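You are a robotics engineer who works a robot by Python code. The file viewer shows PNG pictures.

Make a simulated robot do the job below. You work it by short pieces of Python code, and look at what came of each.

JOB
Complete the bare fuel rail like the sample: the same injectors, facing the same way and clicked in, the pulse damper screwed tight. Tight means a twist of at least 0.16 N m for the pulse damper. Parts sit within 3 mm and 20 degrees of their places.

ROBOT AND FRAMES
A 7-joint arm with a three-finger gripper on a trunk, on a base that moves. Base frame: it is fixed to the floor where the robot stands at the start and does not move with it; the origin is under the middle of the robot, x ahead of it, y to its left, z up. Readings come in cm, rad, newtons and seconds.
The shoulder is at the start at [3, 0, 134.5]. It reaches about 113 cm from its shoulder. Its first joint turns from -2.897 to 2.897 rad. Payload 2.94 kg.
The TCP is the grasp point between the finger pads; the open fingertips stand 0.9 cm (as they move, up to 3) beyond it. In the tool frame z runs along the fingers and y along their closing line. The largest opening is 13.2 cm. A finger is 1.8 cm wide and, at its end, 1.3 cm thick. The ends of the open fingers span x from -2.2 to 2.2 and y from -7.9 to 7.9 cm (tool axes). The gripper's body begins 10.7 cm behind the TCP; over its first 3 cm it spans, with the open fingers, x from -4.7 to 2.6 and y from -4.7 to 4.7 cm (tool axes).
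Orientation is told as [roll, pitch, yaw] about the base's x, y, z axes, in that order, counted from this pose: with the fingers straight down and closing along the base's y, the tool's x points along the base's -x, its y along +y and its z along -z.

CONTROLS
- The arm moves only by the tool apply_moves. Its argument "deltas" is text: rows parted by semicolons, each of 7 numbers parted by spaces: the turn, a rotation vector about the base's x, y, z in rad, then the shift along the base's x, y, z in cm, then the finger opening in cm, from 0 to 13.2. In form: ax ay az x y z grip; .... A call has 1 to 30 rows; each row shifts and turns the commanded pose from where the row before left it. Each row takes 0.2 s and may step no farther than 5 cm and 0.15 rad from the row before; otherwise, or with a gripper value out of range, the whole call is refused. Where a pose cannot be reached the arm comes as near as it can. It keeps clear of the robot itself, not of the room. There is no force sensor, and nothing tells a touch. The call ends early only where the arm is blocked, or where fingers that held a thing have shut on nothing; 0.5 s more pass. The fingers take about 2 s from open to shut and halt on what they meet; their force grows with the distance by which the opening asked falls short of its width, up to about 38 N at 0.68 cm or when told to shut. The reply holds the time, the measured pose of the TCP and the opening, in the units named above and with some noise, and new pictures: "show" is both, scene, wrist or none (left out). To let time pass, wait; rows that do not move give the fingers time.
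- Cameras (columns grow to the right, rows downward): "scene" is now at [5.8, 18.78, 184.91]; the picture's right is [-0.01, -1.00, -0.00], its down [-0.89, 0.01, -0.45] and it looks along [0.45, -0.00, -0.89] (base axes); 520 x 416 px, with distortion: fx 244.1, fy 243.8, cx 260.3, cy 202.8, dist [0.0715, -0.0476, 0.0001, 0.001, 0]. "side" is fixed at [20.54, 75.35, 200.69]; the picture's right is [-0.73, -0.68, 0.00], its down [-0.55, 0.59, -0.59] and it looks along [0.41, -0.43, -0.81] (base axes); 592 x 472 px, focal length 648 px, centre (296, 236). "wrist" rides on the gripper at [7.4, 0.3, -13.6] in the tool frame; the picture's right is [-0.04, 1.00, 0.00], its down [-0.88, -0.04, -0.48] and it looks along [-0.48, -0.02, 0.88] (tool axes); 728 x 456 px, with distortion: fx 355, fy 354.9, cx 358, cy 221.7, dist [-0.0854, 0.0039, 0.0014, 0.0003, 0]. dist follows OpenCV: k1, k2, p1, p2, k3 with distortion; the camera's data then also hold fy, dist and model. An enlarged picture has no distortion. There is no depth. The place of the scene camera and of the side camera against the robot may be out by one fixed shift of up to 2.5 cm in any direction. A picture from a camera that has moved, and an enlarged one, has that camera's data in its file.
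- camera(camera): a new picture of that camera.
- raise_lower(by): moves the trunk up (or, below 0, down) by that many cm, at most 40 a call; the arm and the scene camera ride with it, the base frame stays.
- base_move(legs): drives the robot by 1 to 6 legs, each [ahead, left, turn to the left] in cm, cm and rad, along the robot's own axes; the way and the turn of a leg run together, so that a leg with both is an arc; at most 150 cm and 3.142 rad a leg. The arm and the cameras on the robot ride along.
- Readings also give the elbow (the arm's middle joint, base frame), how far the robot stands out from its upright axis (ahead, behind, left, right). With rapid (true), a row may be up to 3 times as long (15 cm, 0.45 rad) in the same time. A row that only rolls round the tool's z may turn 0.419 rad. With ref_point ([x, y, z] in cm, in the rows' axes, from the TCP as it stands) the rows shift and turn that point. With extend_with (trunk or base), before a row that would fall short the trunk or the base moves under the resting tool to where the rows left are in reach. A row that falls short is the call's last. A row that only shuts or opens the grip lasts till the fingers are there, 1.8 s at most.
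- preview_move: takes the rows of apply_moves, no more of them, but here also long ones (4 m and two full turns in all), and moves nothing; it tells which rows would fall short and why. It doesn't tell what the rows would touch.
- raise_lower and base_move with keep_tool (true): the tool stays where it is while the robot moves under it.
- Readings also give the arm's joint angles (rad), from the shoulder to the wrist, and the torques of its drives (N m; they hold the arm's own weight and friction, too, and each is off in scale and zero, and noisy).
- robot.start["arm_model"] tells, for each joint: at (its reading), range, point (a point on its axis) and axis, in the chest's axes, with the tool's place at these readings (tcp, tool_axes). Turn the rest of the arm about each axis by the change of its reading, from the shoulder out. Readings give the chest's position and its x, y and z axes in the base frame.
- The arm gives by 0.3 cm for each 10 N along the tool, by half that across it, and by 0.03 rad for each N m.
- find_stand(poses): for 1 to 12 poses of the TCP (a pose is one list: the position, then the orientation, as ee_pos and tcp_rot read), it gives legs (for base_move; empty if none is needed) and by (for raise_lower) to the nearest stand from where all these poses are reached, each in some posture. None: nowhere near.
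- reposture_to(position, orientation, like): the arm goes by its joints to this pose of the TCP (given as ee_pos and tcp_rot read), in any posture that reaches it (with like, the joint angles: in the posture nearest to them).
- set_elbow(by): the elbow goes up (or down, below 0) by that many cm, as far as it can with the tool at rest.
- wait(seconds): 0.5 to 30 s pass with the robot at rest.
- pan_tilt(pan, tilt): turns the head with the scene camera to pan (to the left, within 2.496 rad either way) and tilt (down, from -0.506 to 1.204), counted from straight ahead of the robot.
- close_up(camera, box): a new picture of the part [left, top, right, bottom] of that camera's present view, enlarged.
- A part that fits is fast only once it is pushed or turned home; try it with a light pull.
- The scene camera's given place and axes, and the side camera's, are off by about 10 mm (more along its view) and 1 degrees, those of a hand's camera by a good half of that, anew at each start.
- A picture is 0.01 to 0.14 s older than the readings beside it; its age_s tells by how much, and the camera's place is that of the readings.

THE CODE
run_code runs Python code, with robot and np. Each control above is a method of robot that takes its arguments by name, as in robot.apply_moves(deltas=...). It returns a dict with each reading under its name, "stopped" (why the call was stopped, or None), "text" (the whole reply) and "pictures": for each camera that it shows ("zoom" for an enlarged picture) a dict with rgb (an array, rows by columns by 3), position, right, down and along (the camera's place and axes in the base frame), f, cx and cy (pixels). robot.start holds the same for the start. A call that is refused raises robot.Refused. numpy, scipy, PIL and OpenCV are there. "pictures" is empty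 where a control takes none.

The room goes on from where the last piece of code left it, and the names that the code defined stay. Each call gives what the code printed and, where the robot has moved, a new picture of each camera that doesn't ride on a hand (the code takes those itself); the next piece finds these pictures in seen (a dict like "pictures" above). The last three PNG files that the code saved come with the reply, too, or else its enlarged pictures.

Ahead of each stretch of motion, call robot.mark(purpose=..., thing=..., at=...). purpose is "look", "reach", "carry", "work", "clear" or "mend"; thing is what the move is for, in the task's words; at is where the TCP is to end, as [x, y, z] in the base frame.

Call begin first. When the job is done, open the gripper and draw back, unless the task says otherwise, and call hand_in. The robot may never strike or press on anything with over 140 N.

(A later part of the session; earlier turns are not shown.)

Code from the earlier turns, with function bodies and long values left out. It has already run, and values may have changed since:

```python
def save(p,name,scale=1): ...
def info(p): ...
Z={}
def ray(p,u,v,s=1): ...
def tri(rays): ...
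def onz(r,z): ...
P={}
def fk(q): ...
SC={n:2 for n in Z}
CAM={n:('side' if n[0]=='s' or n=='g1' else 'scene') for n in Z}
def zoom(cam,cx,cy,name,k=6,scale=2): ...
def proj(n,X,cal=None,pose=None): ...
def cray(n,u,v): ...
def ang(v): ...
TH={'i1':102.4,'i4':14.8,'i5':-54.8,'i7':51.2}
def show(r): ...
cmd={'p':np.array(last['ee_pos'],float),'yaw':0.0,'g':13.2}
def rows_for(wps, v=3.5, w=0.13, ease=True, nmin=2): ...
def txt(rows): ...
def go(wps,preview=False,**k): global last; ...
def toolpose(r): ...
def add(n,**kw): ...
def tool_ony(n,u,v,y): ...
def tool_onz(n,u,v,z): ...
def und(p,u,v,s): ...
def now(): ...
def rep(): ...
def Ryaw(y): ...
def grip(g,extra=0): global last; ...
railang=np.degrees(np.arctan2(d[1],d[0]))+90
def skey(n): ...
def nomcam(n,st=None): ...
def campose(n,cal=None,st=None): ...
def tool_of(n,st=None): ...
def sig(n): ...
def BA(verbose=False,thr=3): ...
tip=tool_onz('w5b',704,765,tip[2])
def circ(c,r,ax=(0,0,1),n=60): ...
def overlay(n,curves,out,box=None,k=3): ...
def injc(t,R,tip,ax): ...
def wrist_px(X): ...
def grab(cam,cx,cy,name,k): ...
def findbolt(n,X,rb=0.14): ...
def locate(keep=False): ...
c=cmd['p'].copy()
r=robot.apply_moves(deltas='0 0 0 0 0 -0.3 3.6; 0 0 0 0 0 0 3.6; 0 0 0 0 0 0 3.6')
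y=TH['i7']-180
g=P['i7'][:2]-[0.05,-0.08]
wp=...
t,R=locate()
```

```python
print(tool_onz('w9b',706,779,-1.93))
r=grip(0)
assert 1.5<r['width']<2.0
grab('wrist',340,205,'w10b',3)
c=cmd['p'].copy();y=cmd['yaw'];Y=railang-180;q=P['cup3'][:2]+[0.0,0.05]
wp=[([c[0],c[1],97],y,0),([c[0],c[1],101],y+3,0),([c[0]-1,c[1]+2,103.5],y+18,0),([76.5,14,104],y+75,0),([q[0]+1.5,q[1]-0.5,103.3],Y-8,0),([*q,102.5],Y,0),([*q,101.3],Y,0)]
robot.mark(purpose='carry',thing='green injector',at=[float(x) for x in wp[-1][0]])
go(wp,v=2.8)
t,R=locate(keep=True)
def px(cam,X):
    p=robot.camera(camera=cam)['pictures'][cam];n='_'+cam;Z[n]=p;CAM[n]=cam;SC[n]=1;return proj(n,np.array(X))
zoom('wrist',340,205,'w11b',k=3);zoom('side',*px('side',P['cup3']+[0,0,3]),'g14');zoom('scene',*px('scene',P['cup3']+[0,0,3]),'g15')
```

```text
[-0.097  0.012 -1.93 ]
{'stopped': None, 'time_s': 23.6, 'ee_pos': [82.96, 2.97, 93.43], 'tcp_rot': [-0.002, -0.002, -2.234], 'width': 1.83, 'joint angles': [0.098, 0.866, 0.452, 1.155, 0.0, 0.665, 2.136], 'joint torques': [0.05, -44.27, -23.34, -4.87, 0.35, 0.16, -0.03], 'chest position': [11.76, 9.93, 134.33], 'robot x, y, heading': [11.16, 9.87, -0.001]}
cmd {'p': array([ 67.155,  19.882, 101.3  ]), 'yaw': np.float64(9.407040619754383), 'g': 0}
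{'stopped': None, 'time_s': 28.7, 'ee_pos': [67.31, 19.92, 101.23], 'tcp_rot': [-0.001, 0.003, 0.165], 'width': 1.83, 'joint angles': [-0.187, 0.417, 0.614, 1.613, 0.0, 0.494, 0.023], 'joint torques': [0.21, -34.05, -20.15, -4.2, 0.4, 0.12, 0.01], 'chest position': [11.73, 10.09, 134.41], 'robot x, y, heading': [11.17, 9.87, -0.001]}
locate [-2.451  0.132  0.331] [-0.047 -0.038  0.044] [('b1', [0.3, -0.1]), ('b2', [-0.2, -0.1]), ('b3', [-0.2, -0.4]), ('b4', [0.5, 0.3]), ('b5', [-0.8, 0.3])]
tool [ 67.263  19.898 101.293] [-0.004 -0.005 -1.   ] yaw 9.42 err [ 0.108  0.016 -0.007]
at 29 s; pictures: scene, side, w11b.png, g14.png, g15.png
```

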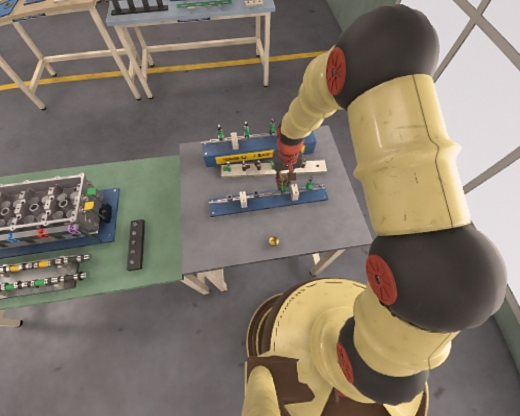

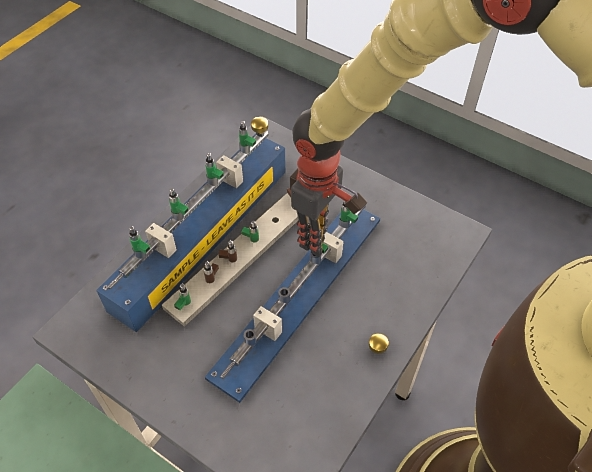

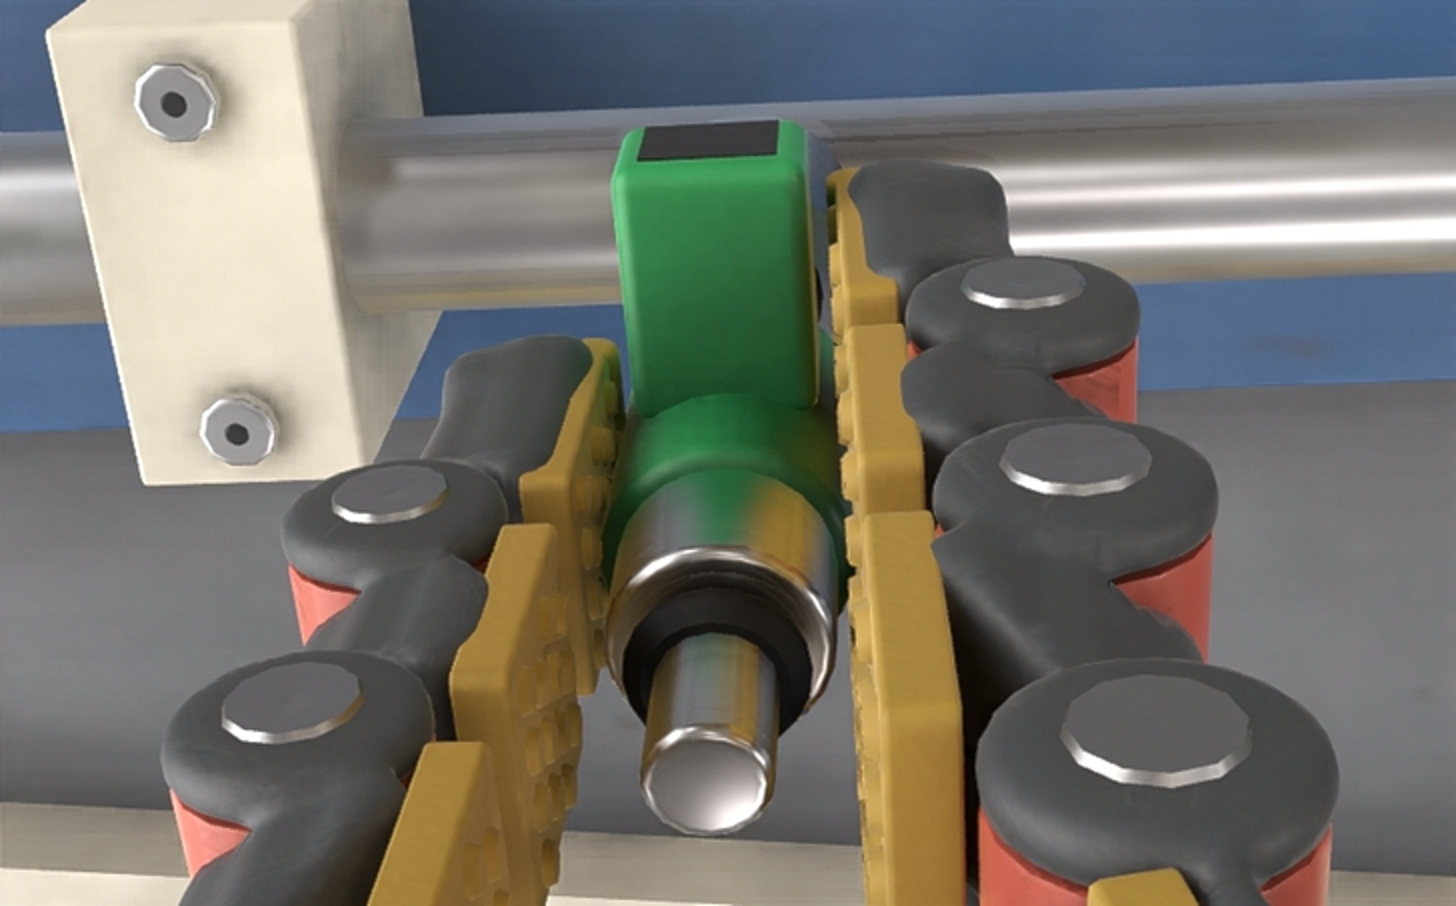

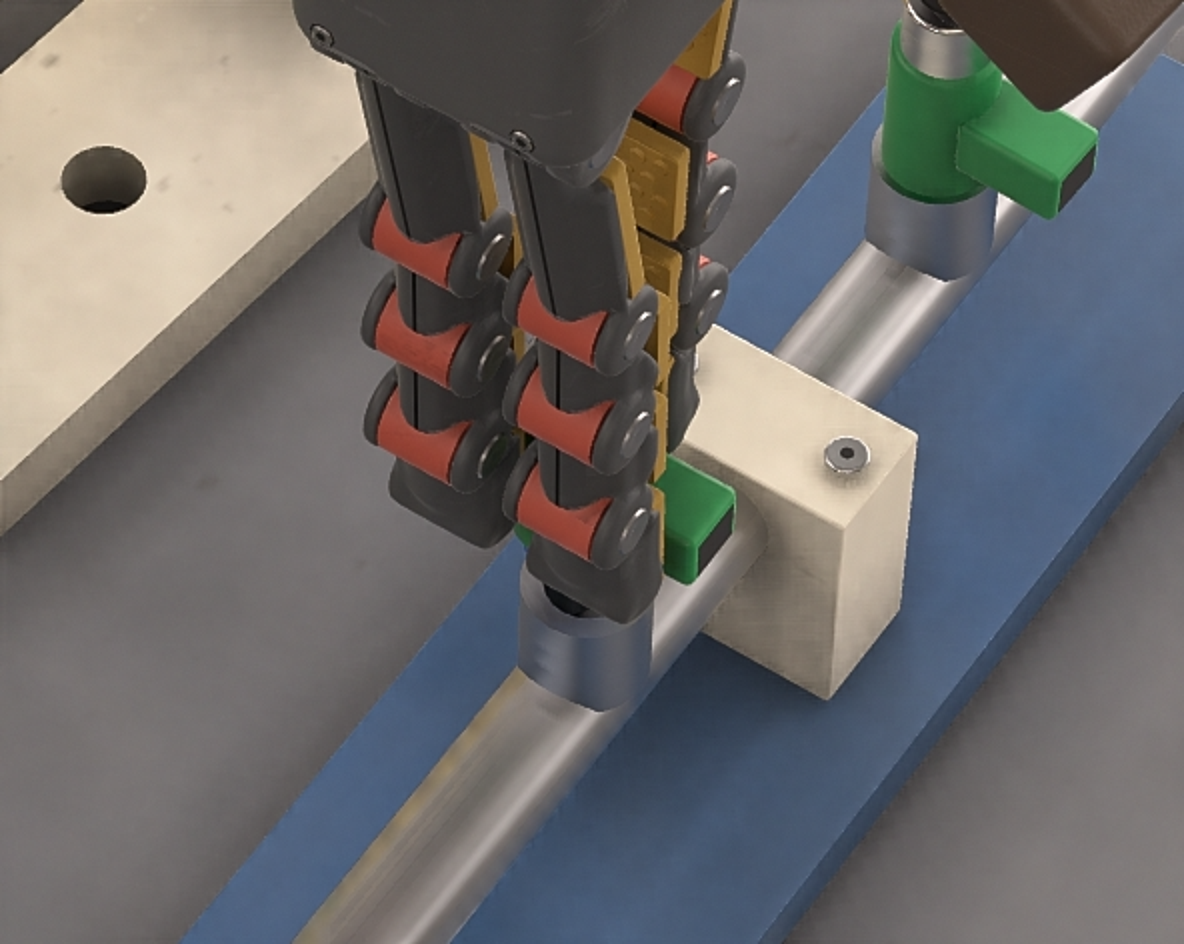

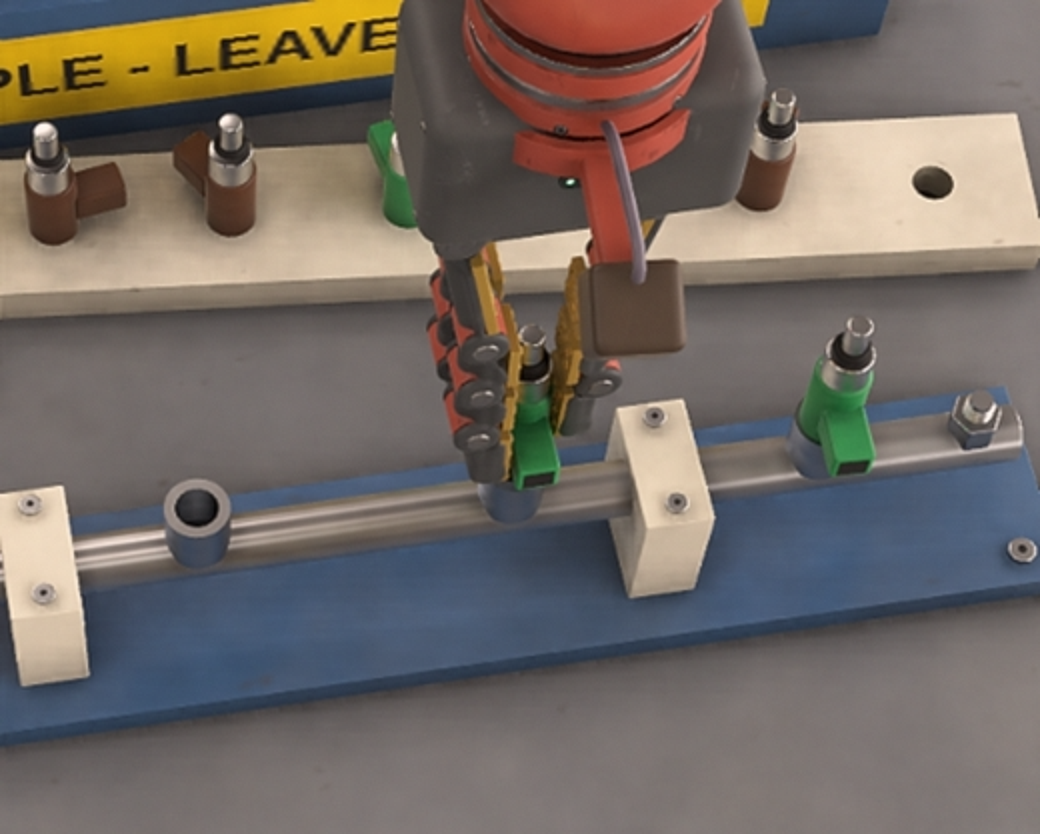

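```python
add('g15',b1=(29,504),b2=(43,592),b3=(655,415),b4=(677,501),b5=(1022,548),cup2=(197,506),stud=(981,403),i2=(44,133),i3=(231,124),i6=(783,99))
BA()
t,R=tool_of('w9b');ax=np.array([0,0,-1])@R
t,R=tool_of('w11b');print(t,R[:,2],ax)
x,e=tri([cray('w11b',706,783),cray('g15',532,336)]);print('tri',(x-t)@R,e)
tip=tool_onz('w11b',706,783,-1.93);print(tip, 'scene pred',proj('g15',t+R@tip))
sp=t+R@(tip+ax*6.9);print('spigot-cup',sp-P['cup3'],'tip-cup',t+R@tip-P['cup3'])
# plug corner check from the side camera
x,e=tri([cray('w11b',777,155),cray('g14',700,547)]);print('plug',x,e,(x-t)@R)
x,e=tri([cray('w11b',637,161),cray('g14',733,509)]);print('plug',x,e,(x-t)@R)
print('seated plug corners rel cup4',[onz(cray('g14',*uv),z)-P['cup4'] for uv in [(1061,185),(1095,148)] for z in [x[2]-((t+R@tip)[2]-P['cup3'][2]-5.7)]])
print([tri([cray('w11b',*a),cray('g14',*b)])[0]-P['cup3'] for a,b in [((777,155),(700,547)),((637,161),(733,509))]])
```

```text
cost 78.9 {'side': array([ 0.001, -0.001, -0.009,  0.288,  0.744,  1.592]), 'scene': array([ 0.005,  0.   , -0.007, -0.193,  0.885,  4.378]), 'wrist': array([ 0.004,  0.003,  0.   ,  0.813, -0.258,  1.17 ])} {'zo': np.float64(0.7274626246149385), 'z4': np.float64(2.897232981087173)}
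[ 67.286  19.916 101.286] [-0.004 -0.004 -1.   ] [0.    0.004 1.   ]
tri [-0.007  0.035 -2.072] [0.019, 0.019]
[-0.124  0.012 -1.93 ] scene pred [531.754 334.637]
spigot-cup [0.212 0.1   0.601] tip-cup [0.242 0.101 7.5  ]
plug [64.728 19.998 99.177] [0.035, 0.035] [2.501 0.506 2.117]
plug [64.946 18.984 98.977] [0.023, 0.023] [ 2.451 -0.529  2.321]
seated plug corners rel cup4 [array([-2.612,  0.017,  1.462]), array([-2.513, -0.968,  1.462])]
[array([-2.443,  0.144,  3.463]), array([-2.225, -0.87 ,  3.262])]
at 29 s; pictures: none, as the robot has not moved
```

```python
def seat(cup,dxy,dz):
    global c
    c=cmd['p']+[dxy[0],dxy[1],dz]
    robot.mark(purpose='carry',thing='green injector',at=[float(x) for x in c])
    go([(c,cmd['yaw'],0)],v=1)
    t,R=locate();e=t+R@(tip+ax*6.9)-P[cup];print('spigot-cup',e)
    if np.hypot(*e[:2])>0.06: print('NOT ALIGNED');return
    zs=P[cup][2]+5.7+tip[2]
    c=c-[e[0],e[1],0]
    robot.mark(purpose='work',thing='green injector',at=[c[0],c[1],zs])
    go([([c[0],c[1],c[2]-0.25],cmd['yaw'],0),([c[0],c[1],zs-0.88],cmd['yaw'],0)],v=0.45)
    t,R=locate();print('tip above cup',t+R@tip-P[cup])
seat('cup3',(-0.22,-0.10),-0.3)
zoom('wrist',340,205,'w12b',k=3);zoom('side',*px('side',P['cup3']+[0,0,3]),'g16')
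```

```text
cmd {'p': array([ 66.935,  19.782, 101.   ]), 'yaw': np.float64(9.407040619754383), 'g': 0}
{'stopped': None, 'time_s': 29.4, 'ee_pos': [66.96, 19.87, 101.02], 'tcp_rot': [-0.001, 0.003, 0.163], 'width': 1.83, 'joint angles': [-0.185, 0.417, 0.62, 1.618, -0.002, 0.485, 0.024], 'joint torques': [-0.26, -32.98, -19.99, -4.13, 0.34, 0.12, 0.01], 'chest position': [11.68, 10.07, 134.44], 'robot x, y, heading': [11.16, 9.87, -0.001]}
locate [-1.39   0.288  1.584] [-0.103 -0.023  0.089] [('b1', [0.3, -0.6]), ('b2', [-0.0, -0.1]), ('b3', [-0.0, -0.3]), ('b4', [0.1, 0.7]), ('b5', [-0.5, 0.1])]
tool [ 66.917  19.807 100.989] [-0.002 -0.004 -1.   ] yaw 9.33 err [-0.018  0.025 -0.011]
spigot-cup [-0.151 -0.008  0.304]
NOT ALIGNED
at 29 s; pictures: scene, side, w12b.png, g16.png
```

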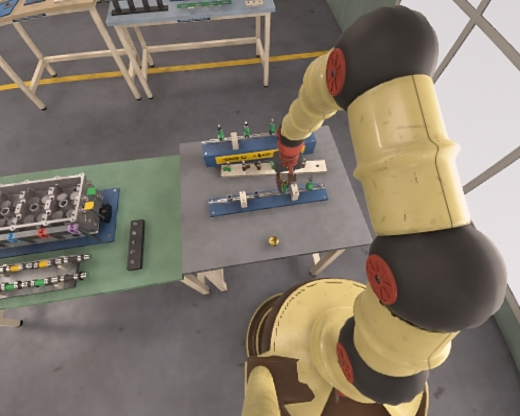

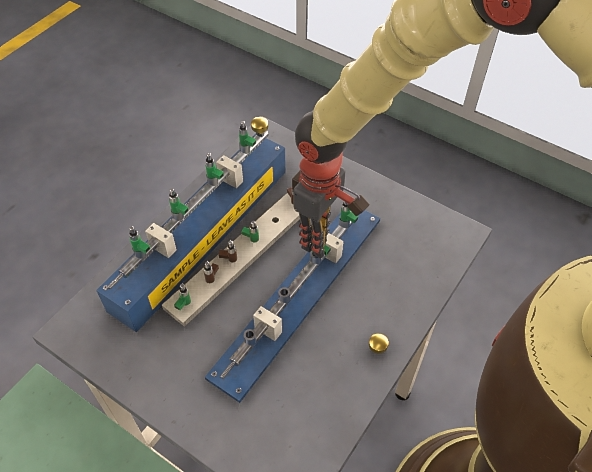

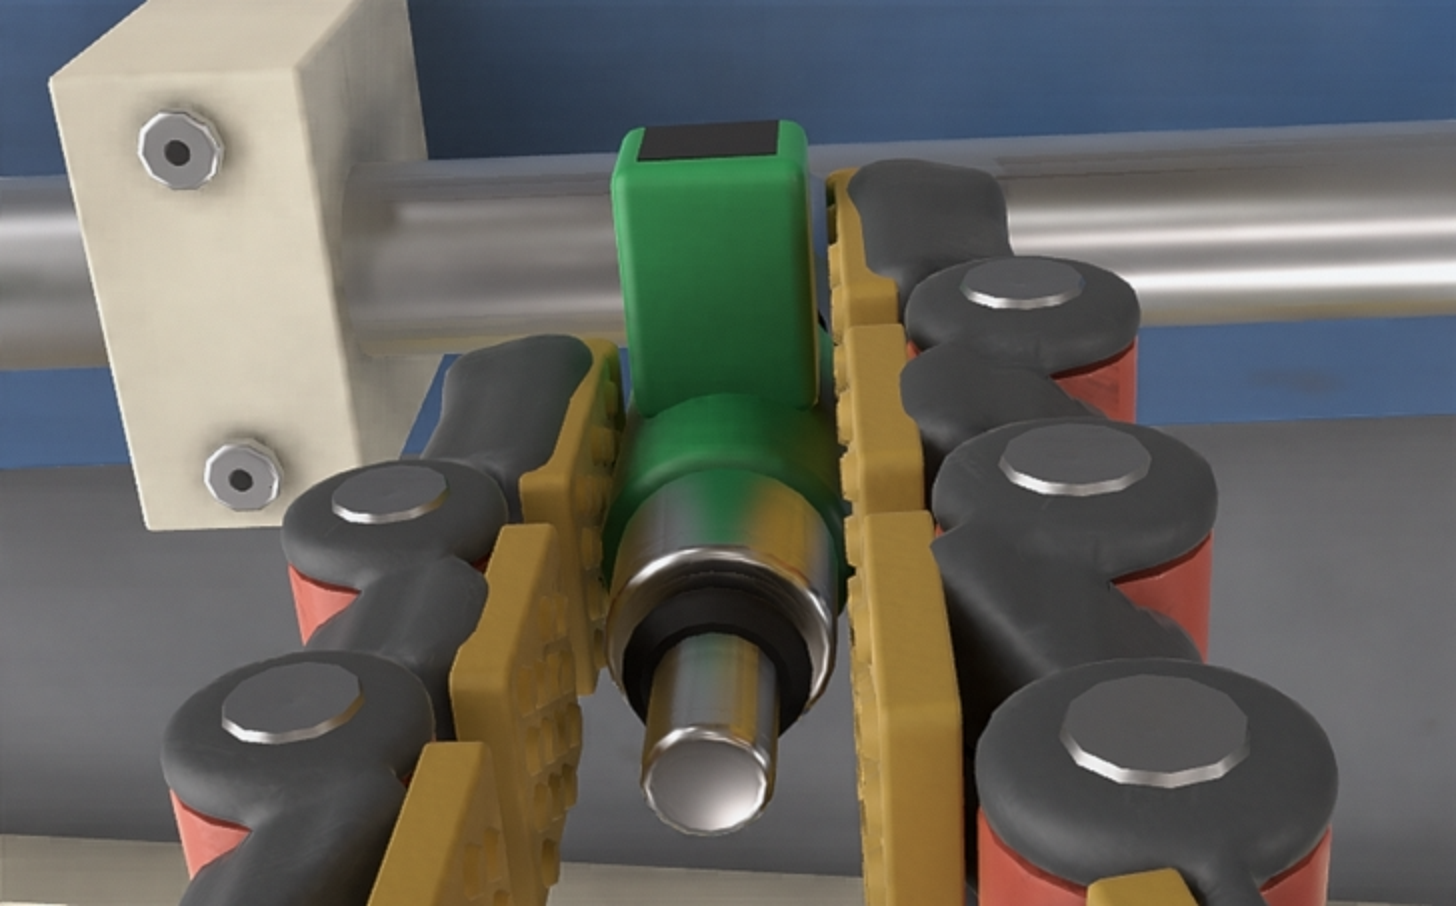

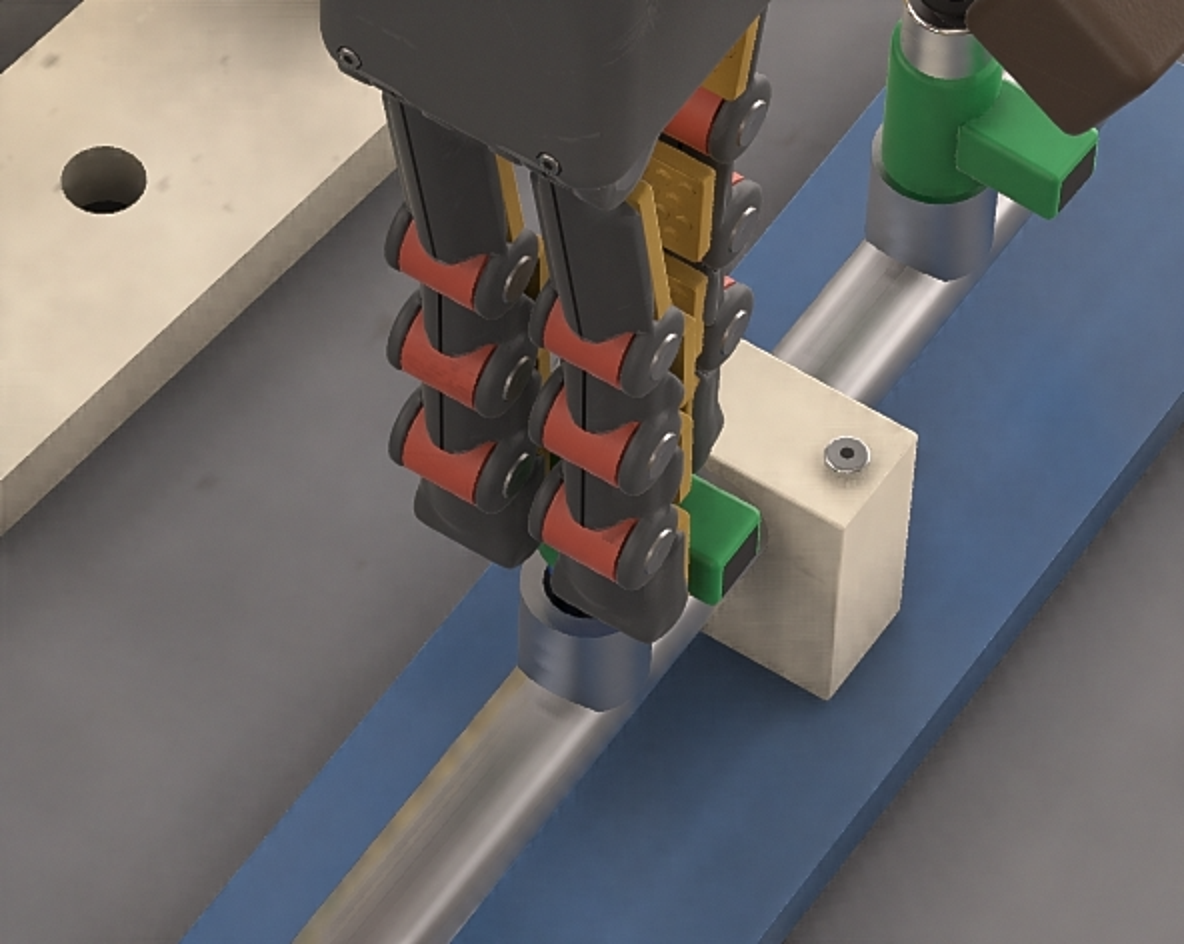

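```python
seat('cup3',(0.125,0.01),-0.15)
zoom('wrist',340,205,'w12b',k=3);zoom('side',*px('side',P['cup3']+[0,0,3]),'g16')
```

```text
cmd {'p': array([ 67.06 ,  19.792, 100.85 ]), 'yaw': np.float64(9.407040619754383), 'g': 0}
{'stopped': None, 'time_s': 30.8, 'ee_pos': [67.19, 19.61, 100.85], 'tcp_rot': [-0.001, 0.003, 0.163], 'width': 1.83, 'joint angles': [-0.182, 0.422, 0.62, 1.613, 0.0, 0.485, 0.019], 'joint torques': [0.46, -34.16, -20.42, -3.63, 0.46, 0.12, 0.01], 'chest position': [11.69, 10.07, 134.44], 'robot x, y, heading': [11.16, 9.87, -0.001]}
locate [-1.148  0.272  0.518] [-0.208 -0.063  0.021] [('b1', [0.3, -0.2]), ('b2', [-0.1, 0.0]), ('b3', [-0.3, -0.4]), ('b4', [0.2, 0.0]), ('b5', [-0.4, 0.5])]
tool [ 67.127  19.681 100.854] [-0.003 -0.003 -1.   ] yaw 9.35 err [ 0.067 -0.111  0.004]
spigot-cup [ 0.054 -0.133  0.169]
NOT ALIGNED
at 31 s; pictures: scene, side, w12b.png, g16.png
```

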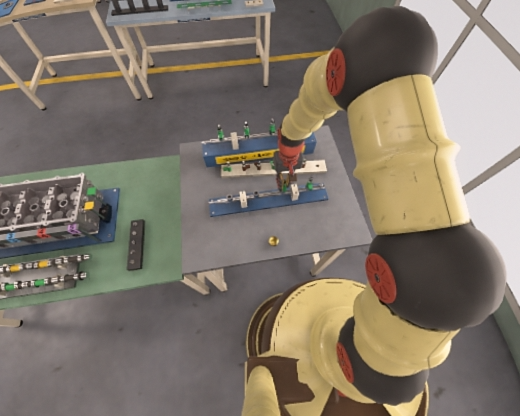

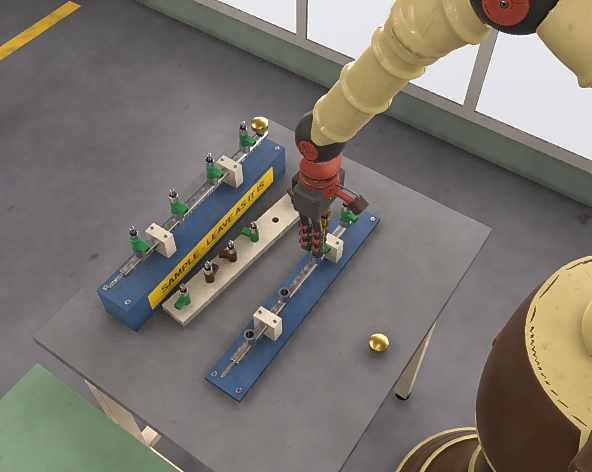

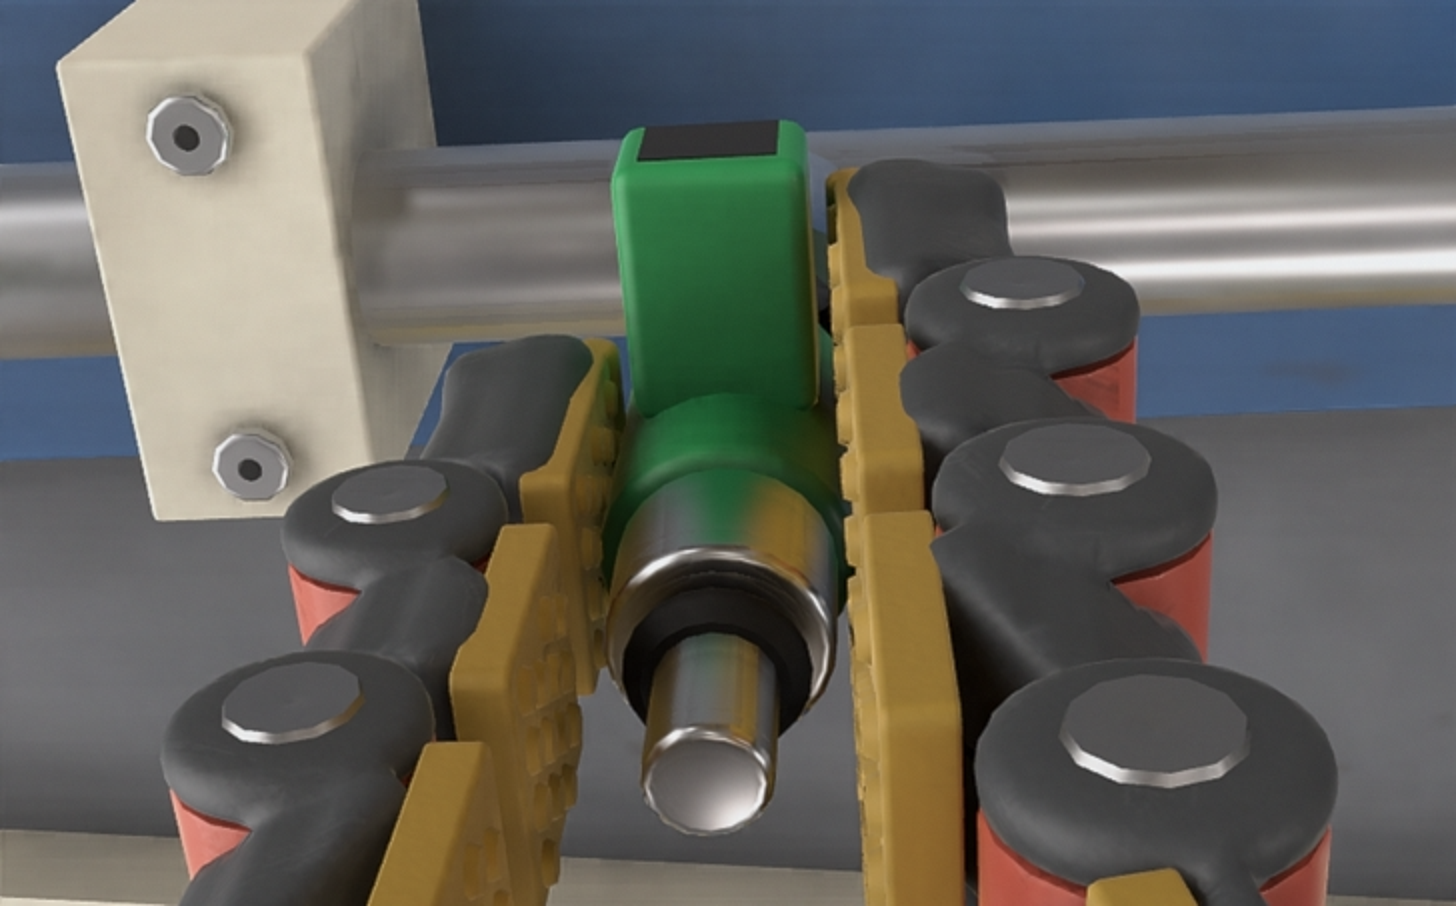

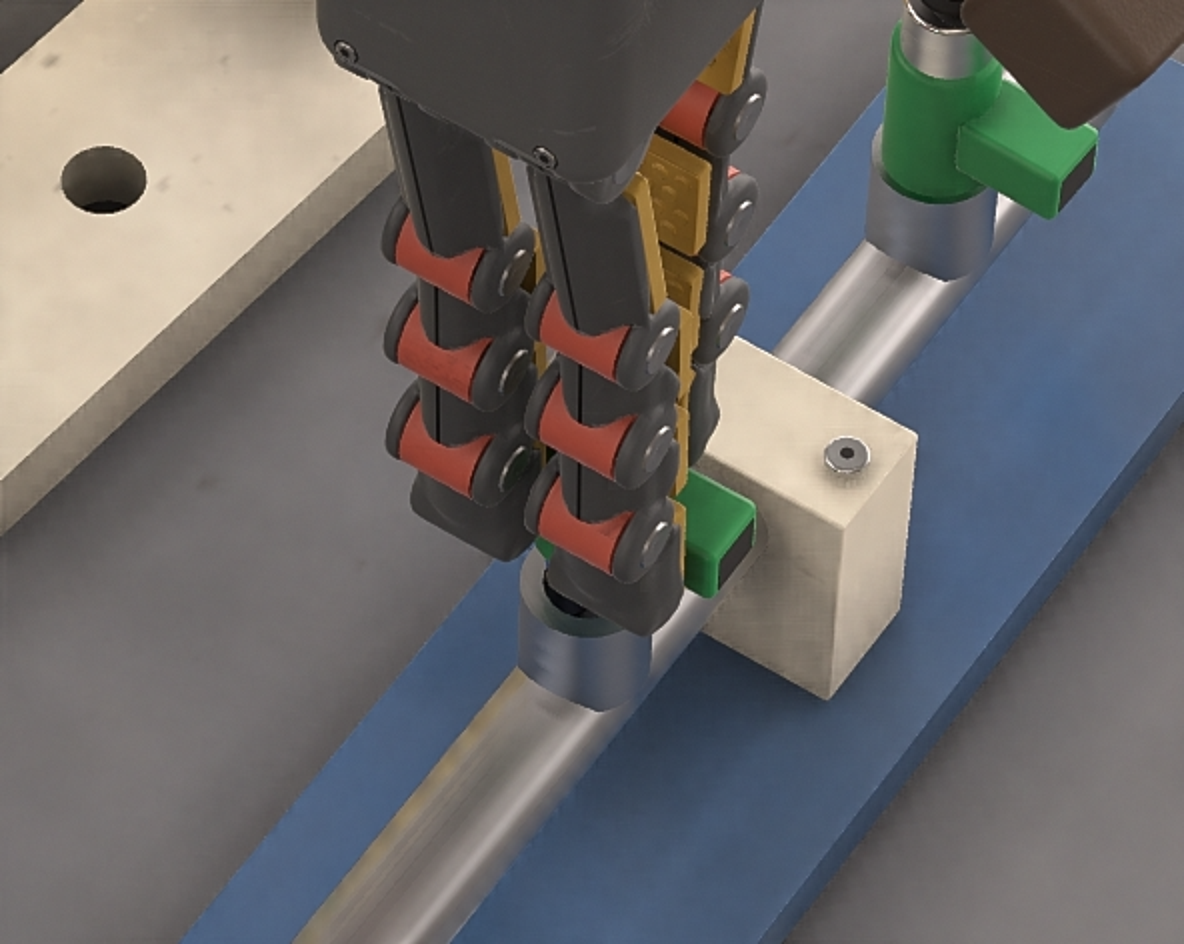

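```python
def enter(cup,xy):
    global c
    zs=P[cup][2]+5.7+tip[2];c=np.array([*xy,zs+0.75])
    robot.mark(purpose='work',thing='green injector',at=[float(c[0]),float(c[1]),zs])
    z0=cmd['p'][2]
    go([([*xy,max(z0-0.3,min(z0-0.03,zs+1.35))],cmd['yaw'],0),(c,cmd['yaw'],0)],v=0.25)
    t,R=locate();e=t+R@(tip+ax*6.9)-P[cup];print('spigot-cup',e)
    if e[2]>-0.25: print('NOT ENTERED');return False
    go([([*xy,zs-0.88],cmd['yaw'],0)],v=0.45)
    t,R=locate();h=t+R@tip-P[cup];print('tip above cup',h)
    if h[2]>5.8: print('NOT HOME');return False
    go([([*xy,t[2]+0.33],cmd['yaw'],0)],v=0.6)
    t,R=locate();h2=t+R@tip-P[cup];print('after pull',h2)
    return h2[2]-h[2]<0.08
print(enter('cup3',(67.03,19.85)))
zoom('wrist',340,205,'w12b',k=3);zoom('side',*px('side',P['cup3']+[0,0,3]),'g16')
```

```text
cmd {'p': array([ 67.03 ,  19.85 , 100.234]), 'yaw': np.float64(9.407040619754383), 'g': 0}
{'stopped': None, 'time_s': 31.9, 'ee_pos': [67.18, 19.84, 100.27], 'tcp_rot': [0.002, 0.002, 0.162], 'width': 1.83, 'joint angles': [-0.182, 0.431, 0.623, 1.609, 0.005, 0.476, 0.014], 'joint torques': [1.3, -33.06, -20.43, -3.48, 0.17, 0.05, -0.07], 'chest position': [11.49, 10.19, 134.38], 'robot x, y, heading': [11.16, 9.87, -0.001]}
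locate [-1.014  0.207  0.095] [-0.024 -0.247 -0.089] [('b1', [0.1, 0.2]), ('b2', [-0.4, -0.4])]
tool [ 67.071  19.794 100.168] [-0.006  0.002 -1.   ] yaw 9.37 err [ 0.041 -0.056 -0.067]
spigot-cup [-0.016  0.008 -0.517]
cmd {'p': array([67.03 , 19.85 , 98.604]), 'yaw': np.float64(9.407040619754383), 'g': 0}
{'stopped': None, 'time_s': 33.2, 'ee_pos': [67.0, 19.92, 99.55], 'tcp_rot': [0.002, 0.0, 0.162], 'width': 1.8, 'joint angles': [-0.182, 0.454, 0.627, 1.592, 0.005, 0.469, 0.014], 'joint torques': [1.06, -21.85, -14.37, -2.56, 0.06, -0.95, -0.01], 'chest position': [11.17, 10.04, 134.48], 'robot x, y, heading': [11.16, 9.87, -0.001]}
locate [-0.764 -0.191  0.566] [ 0.012 -0.065 -0.023] [('b1', [0.1, -0.3]), ('b2', [-0.1, 0.0]), ('b3', [-0.4, -0.4]), ('b4', [0.3, 0.2]), ('b5', [-0.0, 0.5])]
tool [67.042 19.812 99.565] [-0.001 -0.001 -1.   ] yaw 9.37 err [ 0.012 -0.038  0.96 ]
tip above cup [-0.006 -0.008  5.78 ]
cmd {'p': array([67.03 , 19.85 , 99.895]), 'yaw': np.float64(9.407040619754383), 'g': 0}
{'stopped': None, 'time_s': 34.2, 'ee_pos': [67.01, 19.92, 99.54], 'tcp_rot': [0.0, 0.004, 0.162], 'width': 1.8, 'joint angles': [-0.183, 0.442, 0.628, 1.602, 0.003, 0.468, 0.017], 'joint torques': [0.03, -39.04, -24.35, -4.91, 0.26, 0.07, 0.03], 'chest position': [11.71, 10.22, 134.28], 'robot x, y, heading': [11.17, 9.87, -0.001]}
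locate [-0.909 -0.037  0.8  ] [-0.034 -0.094  0.052] [('b1', [0.2, -0.2]), ('b2', [-0.0, -0.0]), ('b3', [-0.3, -0.4]), ('b4', [0.1, 0.2]), ('b5', [-0.3, 0.6])]
tool [67.057 19.816 99.562] [-0.005 -0.002 -1.   ] yaw 9.33 err [ 0.027 -0.034 -0.332]
after pull [ 0.016 -0.003  5.777]
True
at 34 s; pictures: scene, side, w12b.png, g16.png
```

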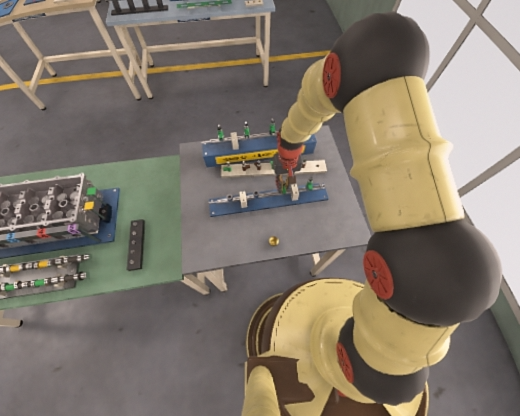

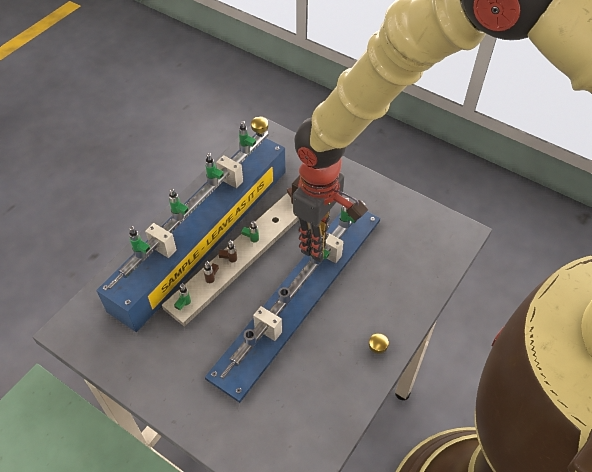

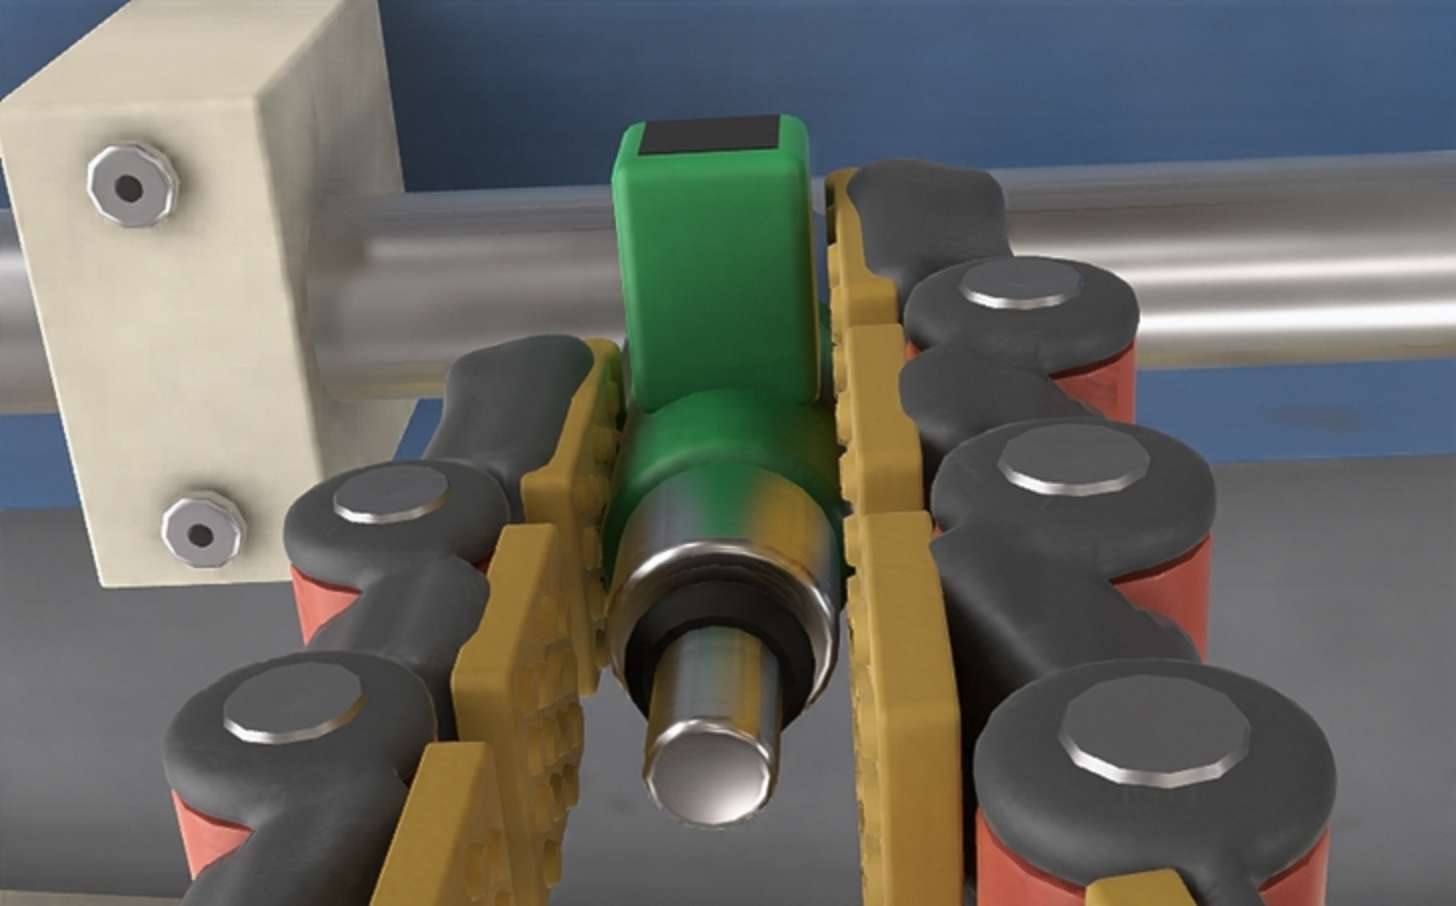

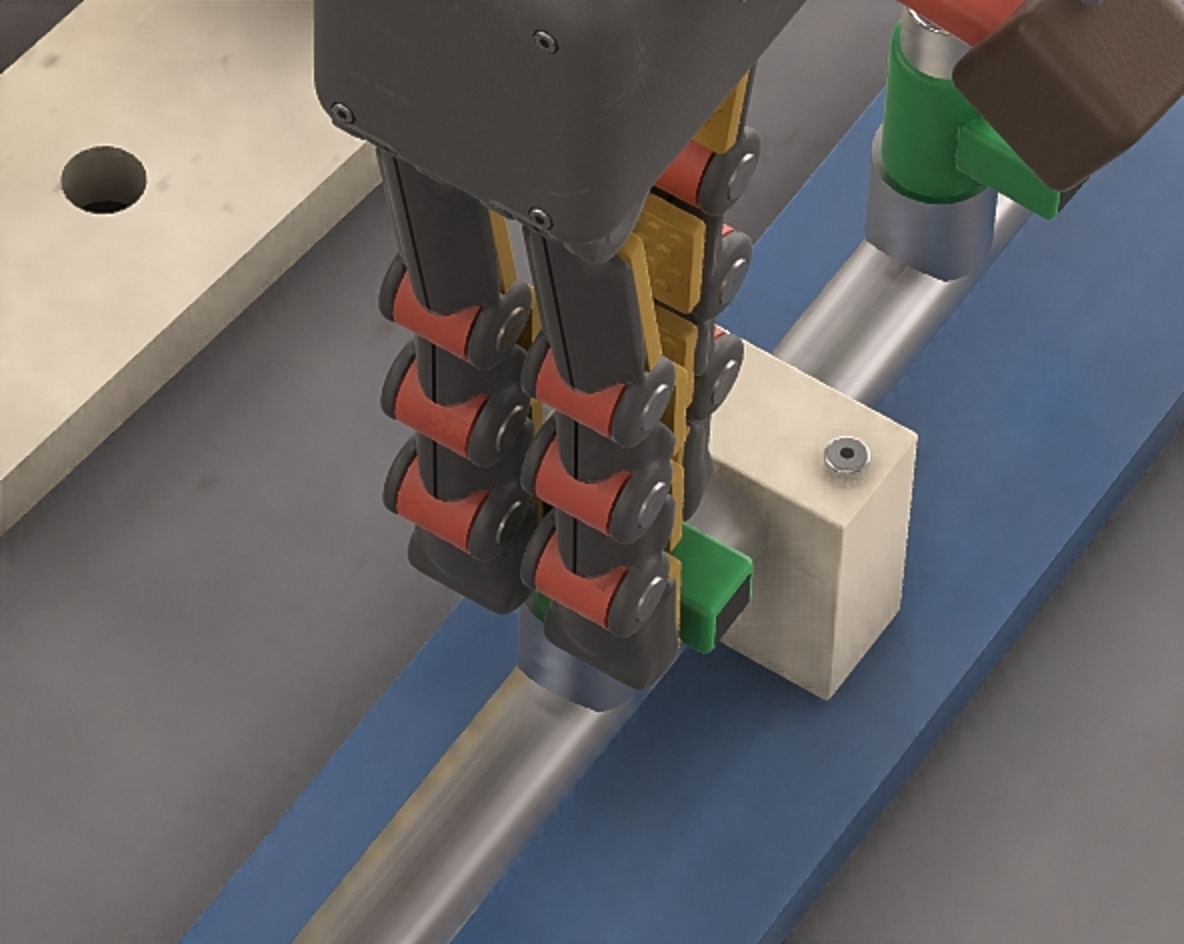

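```python
def release(thing='green injector',g=3.6,dz=-0.33):
    c=cmd['p'];robot.mark(purpose='clear',thing=thing,at=[float(c[0]),float(c[1]),105.5])
    r=robot.apply_moves(deltas=f'0 0 0 0 0 {dz} {g}; 0 0 0 0 0 0 {g}');show(r);cmd['p']=cmd['p']+[0,0,dz];cmd['g']=g;return r
r=release();assert r['width']>3
c=cmd['p'].copy();y0=cmd['yaw'];y=TH['i4'];g=P['i4'][:2]-[0.05,-0.04]
wp=[([c[0],c[1],104.5],y0,3.6),([c[0]+2.5,c[1]+0.4,106],y0+1,3.6),([g[0]-1.5,g[1]-0.3,103],y-1,3.6),([*g,100.5],y,3.6),([*g,93.4],y,3.6)]
robot.mark(purpose='reach',thing='green injector',at=[float(x) for x in wp[-1][0]])
go(wp,v=2.8)
t,R=locate();print('i4 in tool',(P['i4']-t)@R);ax=np.array([0,0,-1])@R
zoom('wrist',340,205,'w13b',k=3);zoom('side',290,215,'g17',k=3.5);print(proj('w13b',P['i4']))
for k in ['cup3','cup4']:print(proj('g17',P[k]+[0,0,5.7]))
```

```text
{'stopped': None, 'time_s': 35.6, 'ee_pos': [67.01, 19.93, 99.58], 'tcp_rot': [0.0, 0.004, 0.162], 'width': 3.56, 'joint angles': [-0.185, 0.445, 0.628, 1.6, 0.002, 0.469, 0.021], 'joint torques': [-0.13, -33.62, -20.36, -3.07, 0.52, 0.2, 0.01], 'chest position': [11.6, 10.04, 134.34], 'robot x, y, heading': [11.16, 9.87, -0.001]}
cmd {'p': array([81.598, 22.76 , 93.4  ]), 'yaw': 17.5, 'g': 3.6}
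{'stopped': None, 'time_s': 38.4, 'ee_pos': [81.66, 22.75, 93.36], 'tcp_rot': [-0.004, 0.005, 0.306], 'width': 3.56, 'joint angles': [-0.19, 0.852, 0.473, 1.152, -0.003, 0.663, -0.113], 'joint torques': [-0.71, -42.9, -22.87, -6.1, 0.48, 0.26, -0.03], 'chest position': [11.94, 10.07, 134.33], 'robot x, y, heading': [11.17, 9.87, -0.001]}
locate [0. 0. 0.] [0. 0. 0.] []
tool [81.672 22.832 93.314] [-0.004 -0.004 -1.   ] yaw 17.56 err [ 0.074  0.072 -0.086]
i4 in tool [ 0.066 -0.105 -1.981]
[683.904 762.471]
[778.818 618.984]
[990.112 365.392]
at 38 s; pictures: scene, side, w13b.png, g17.png
```

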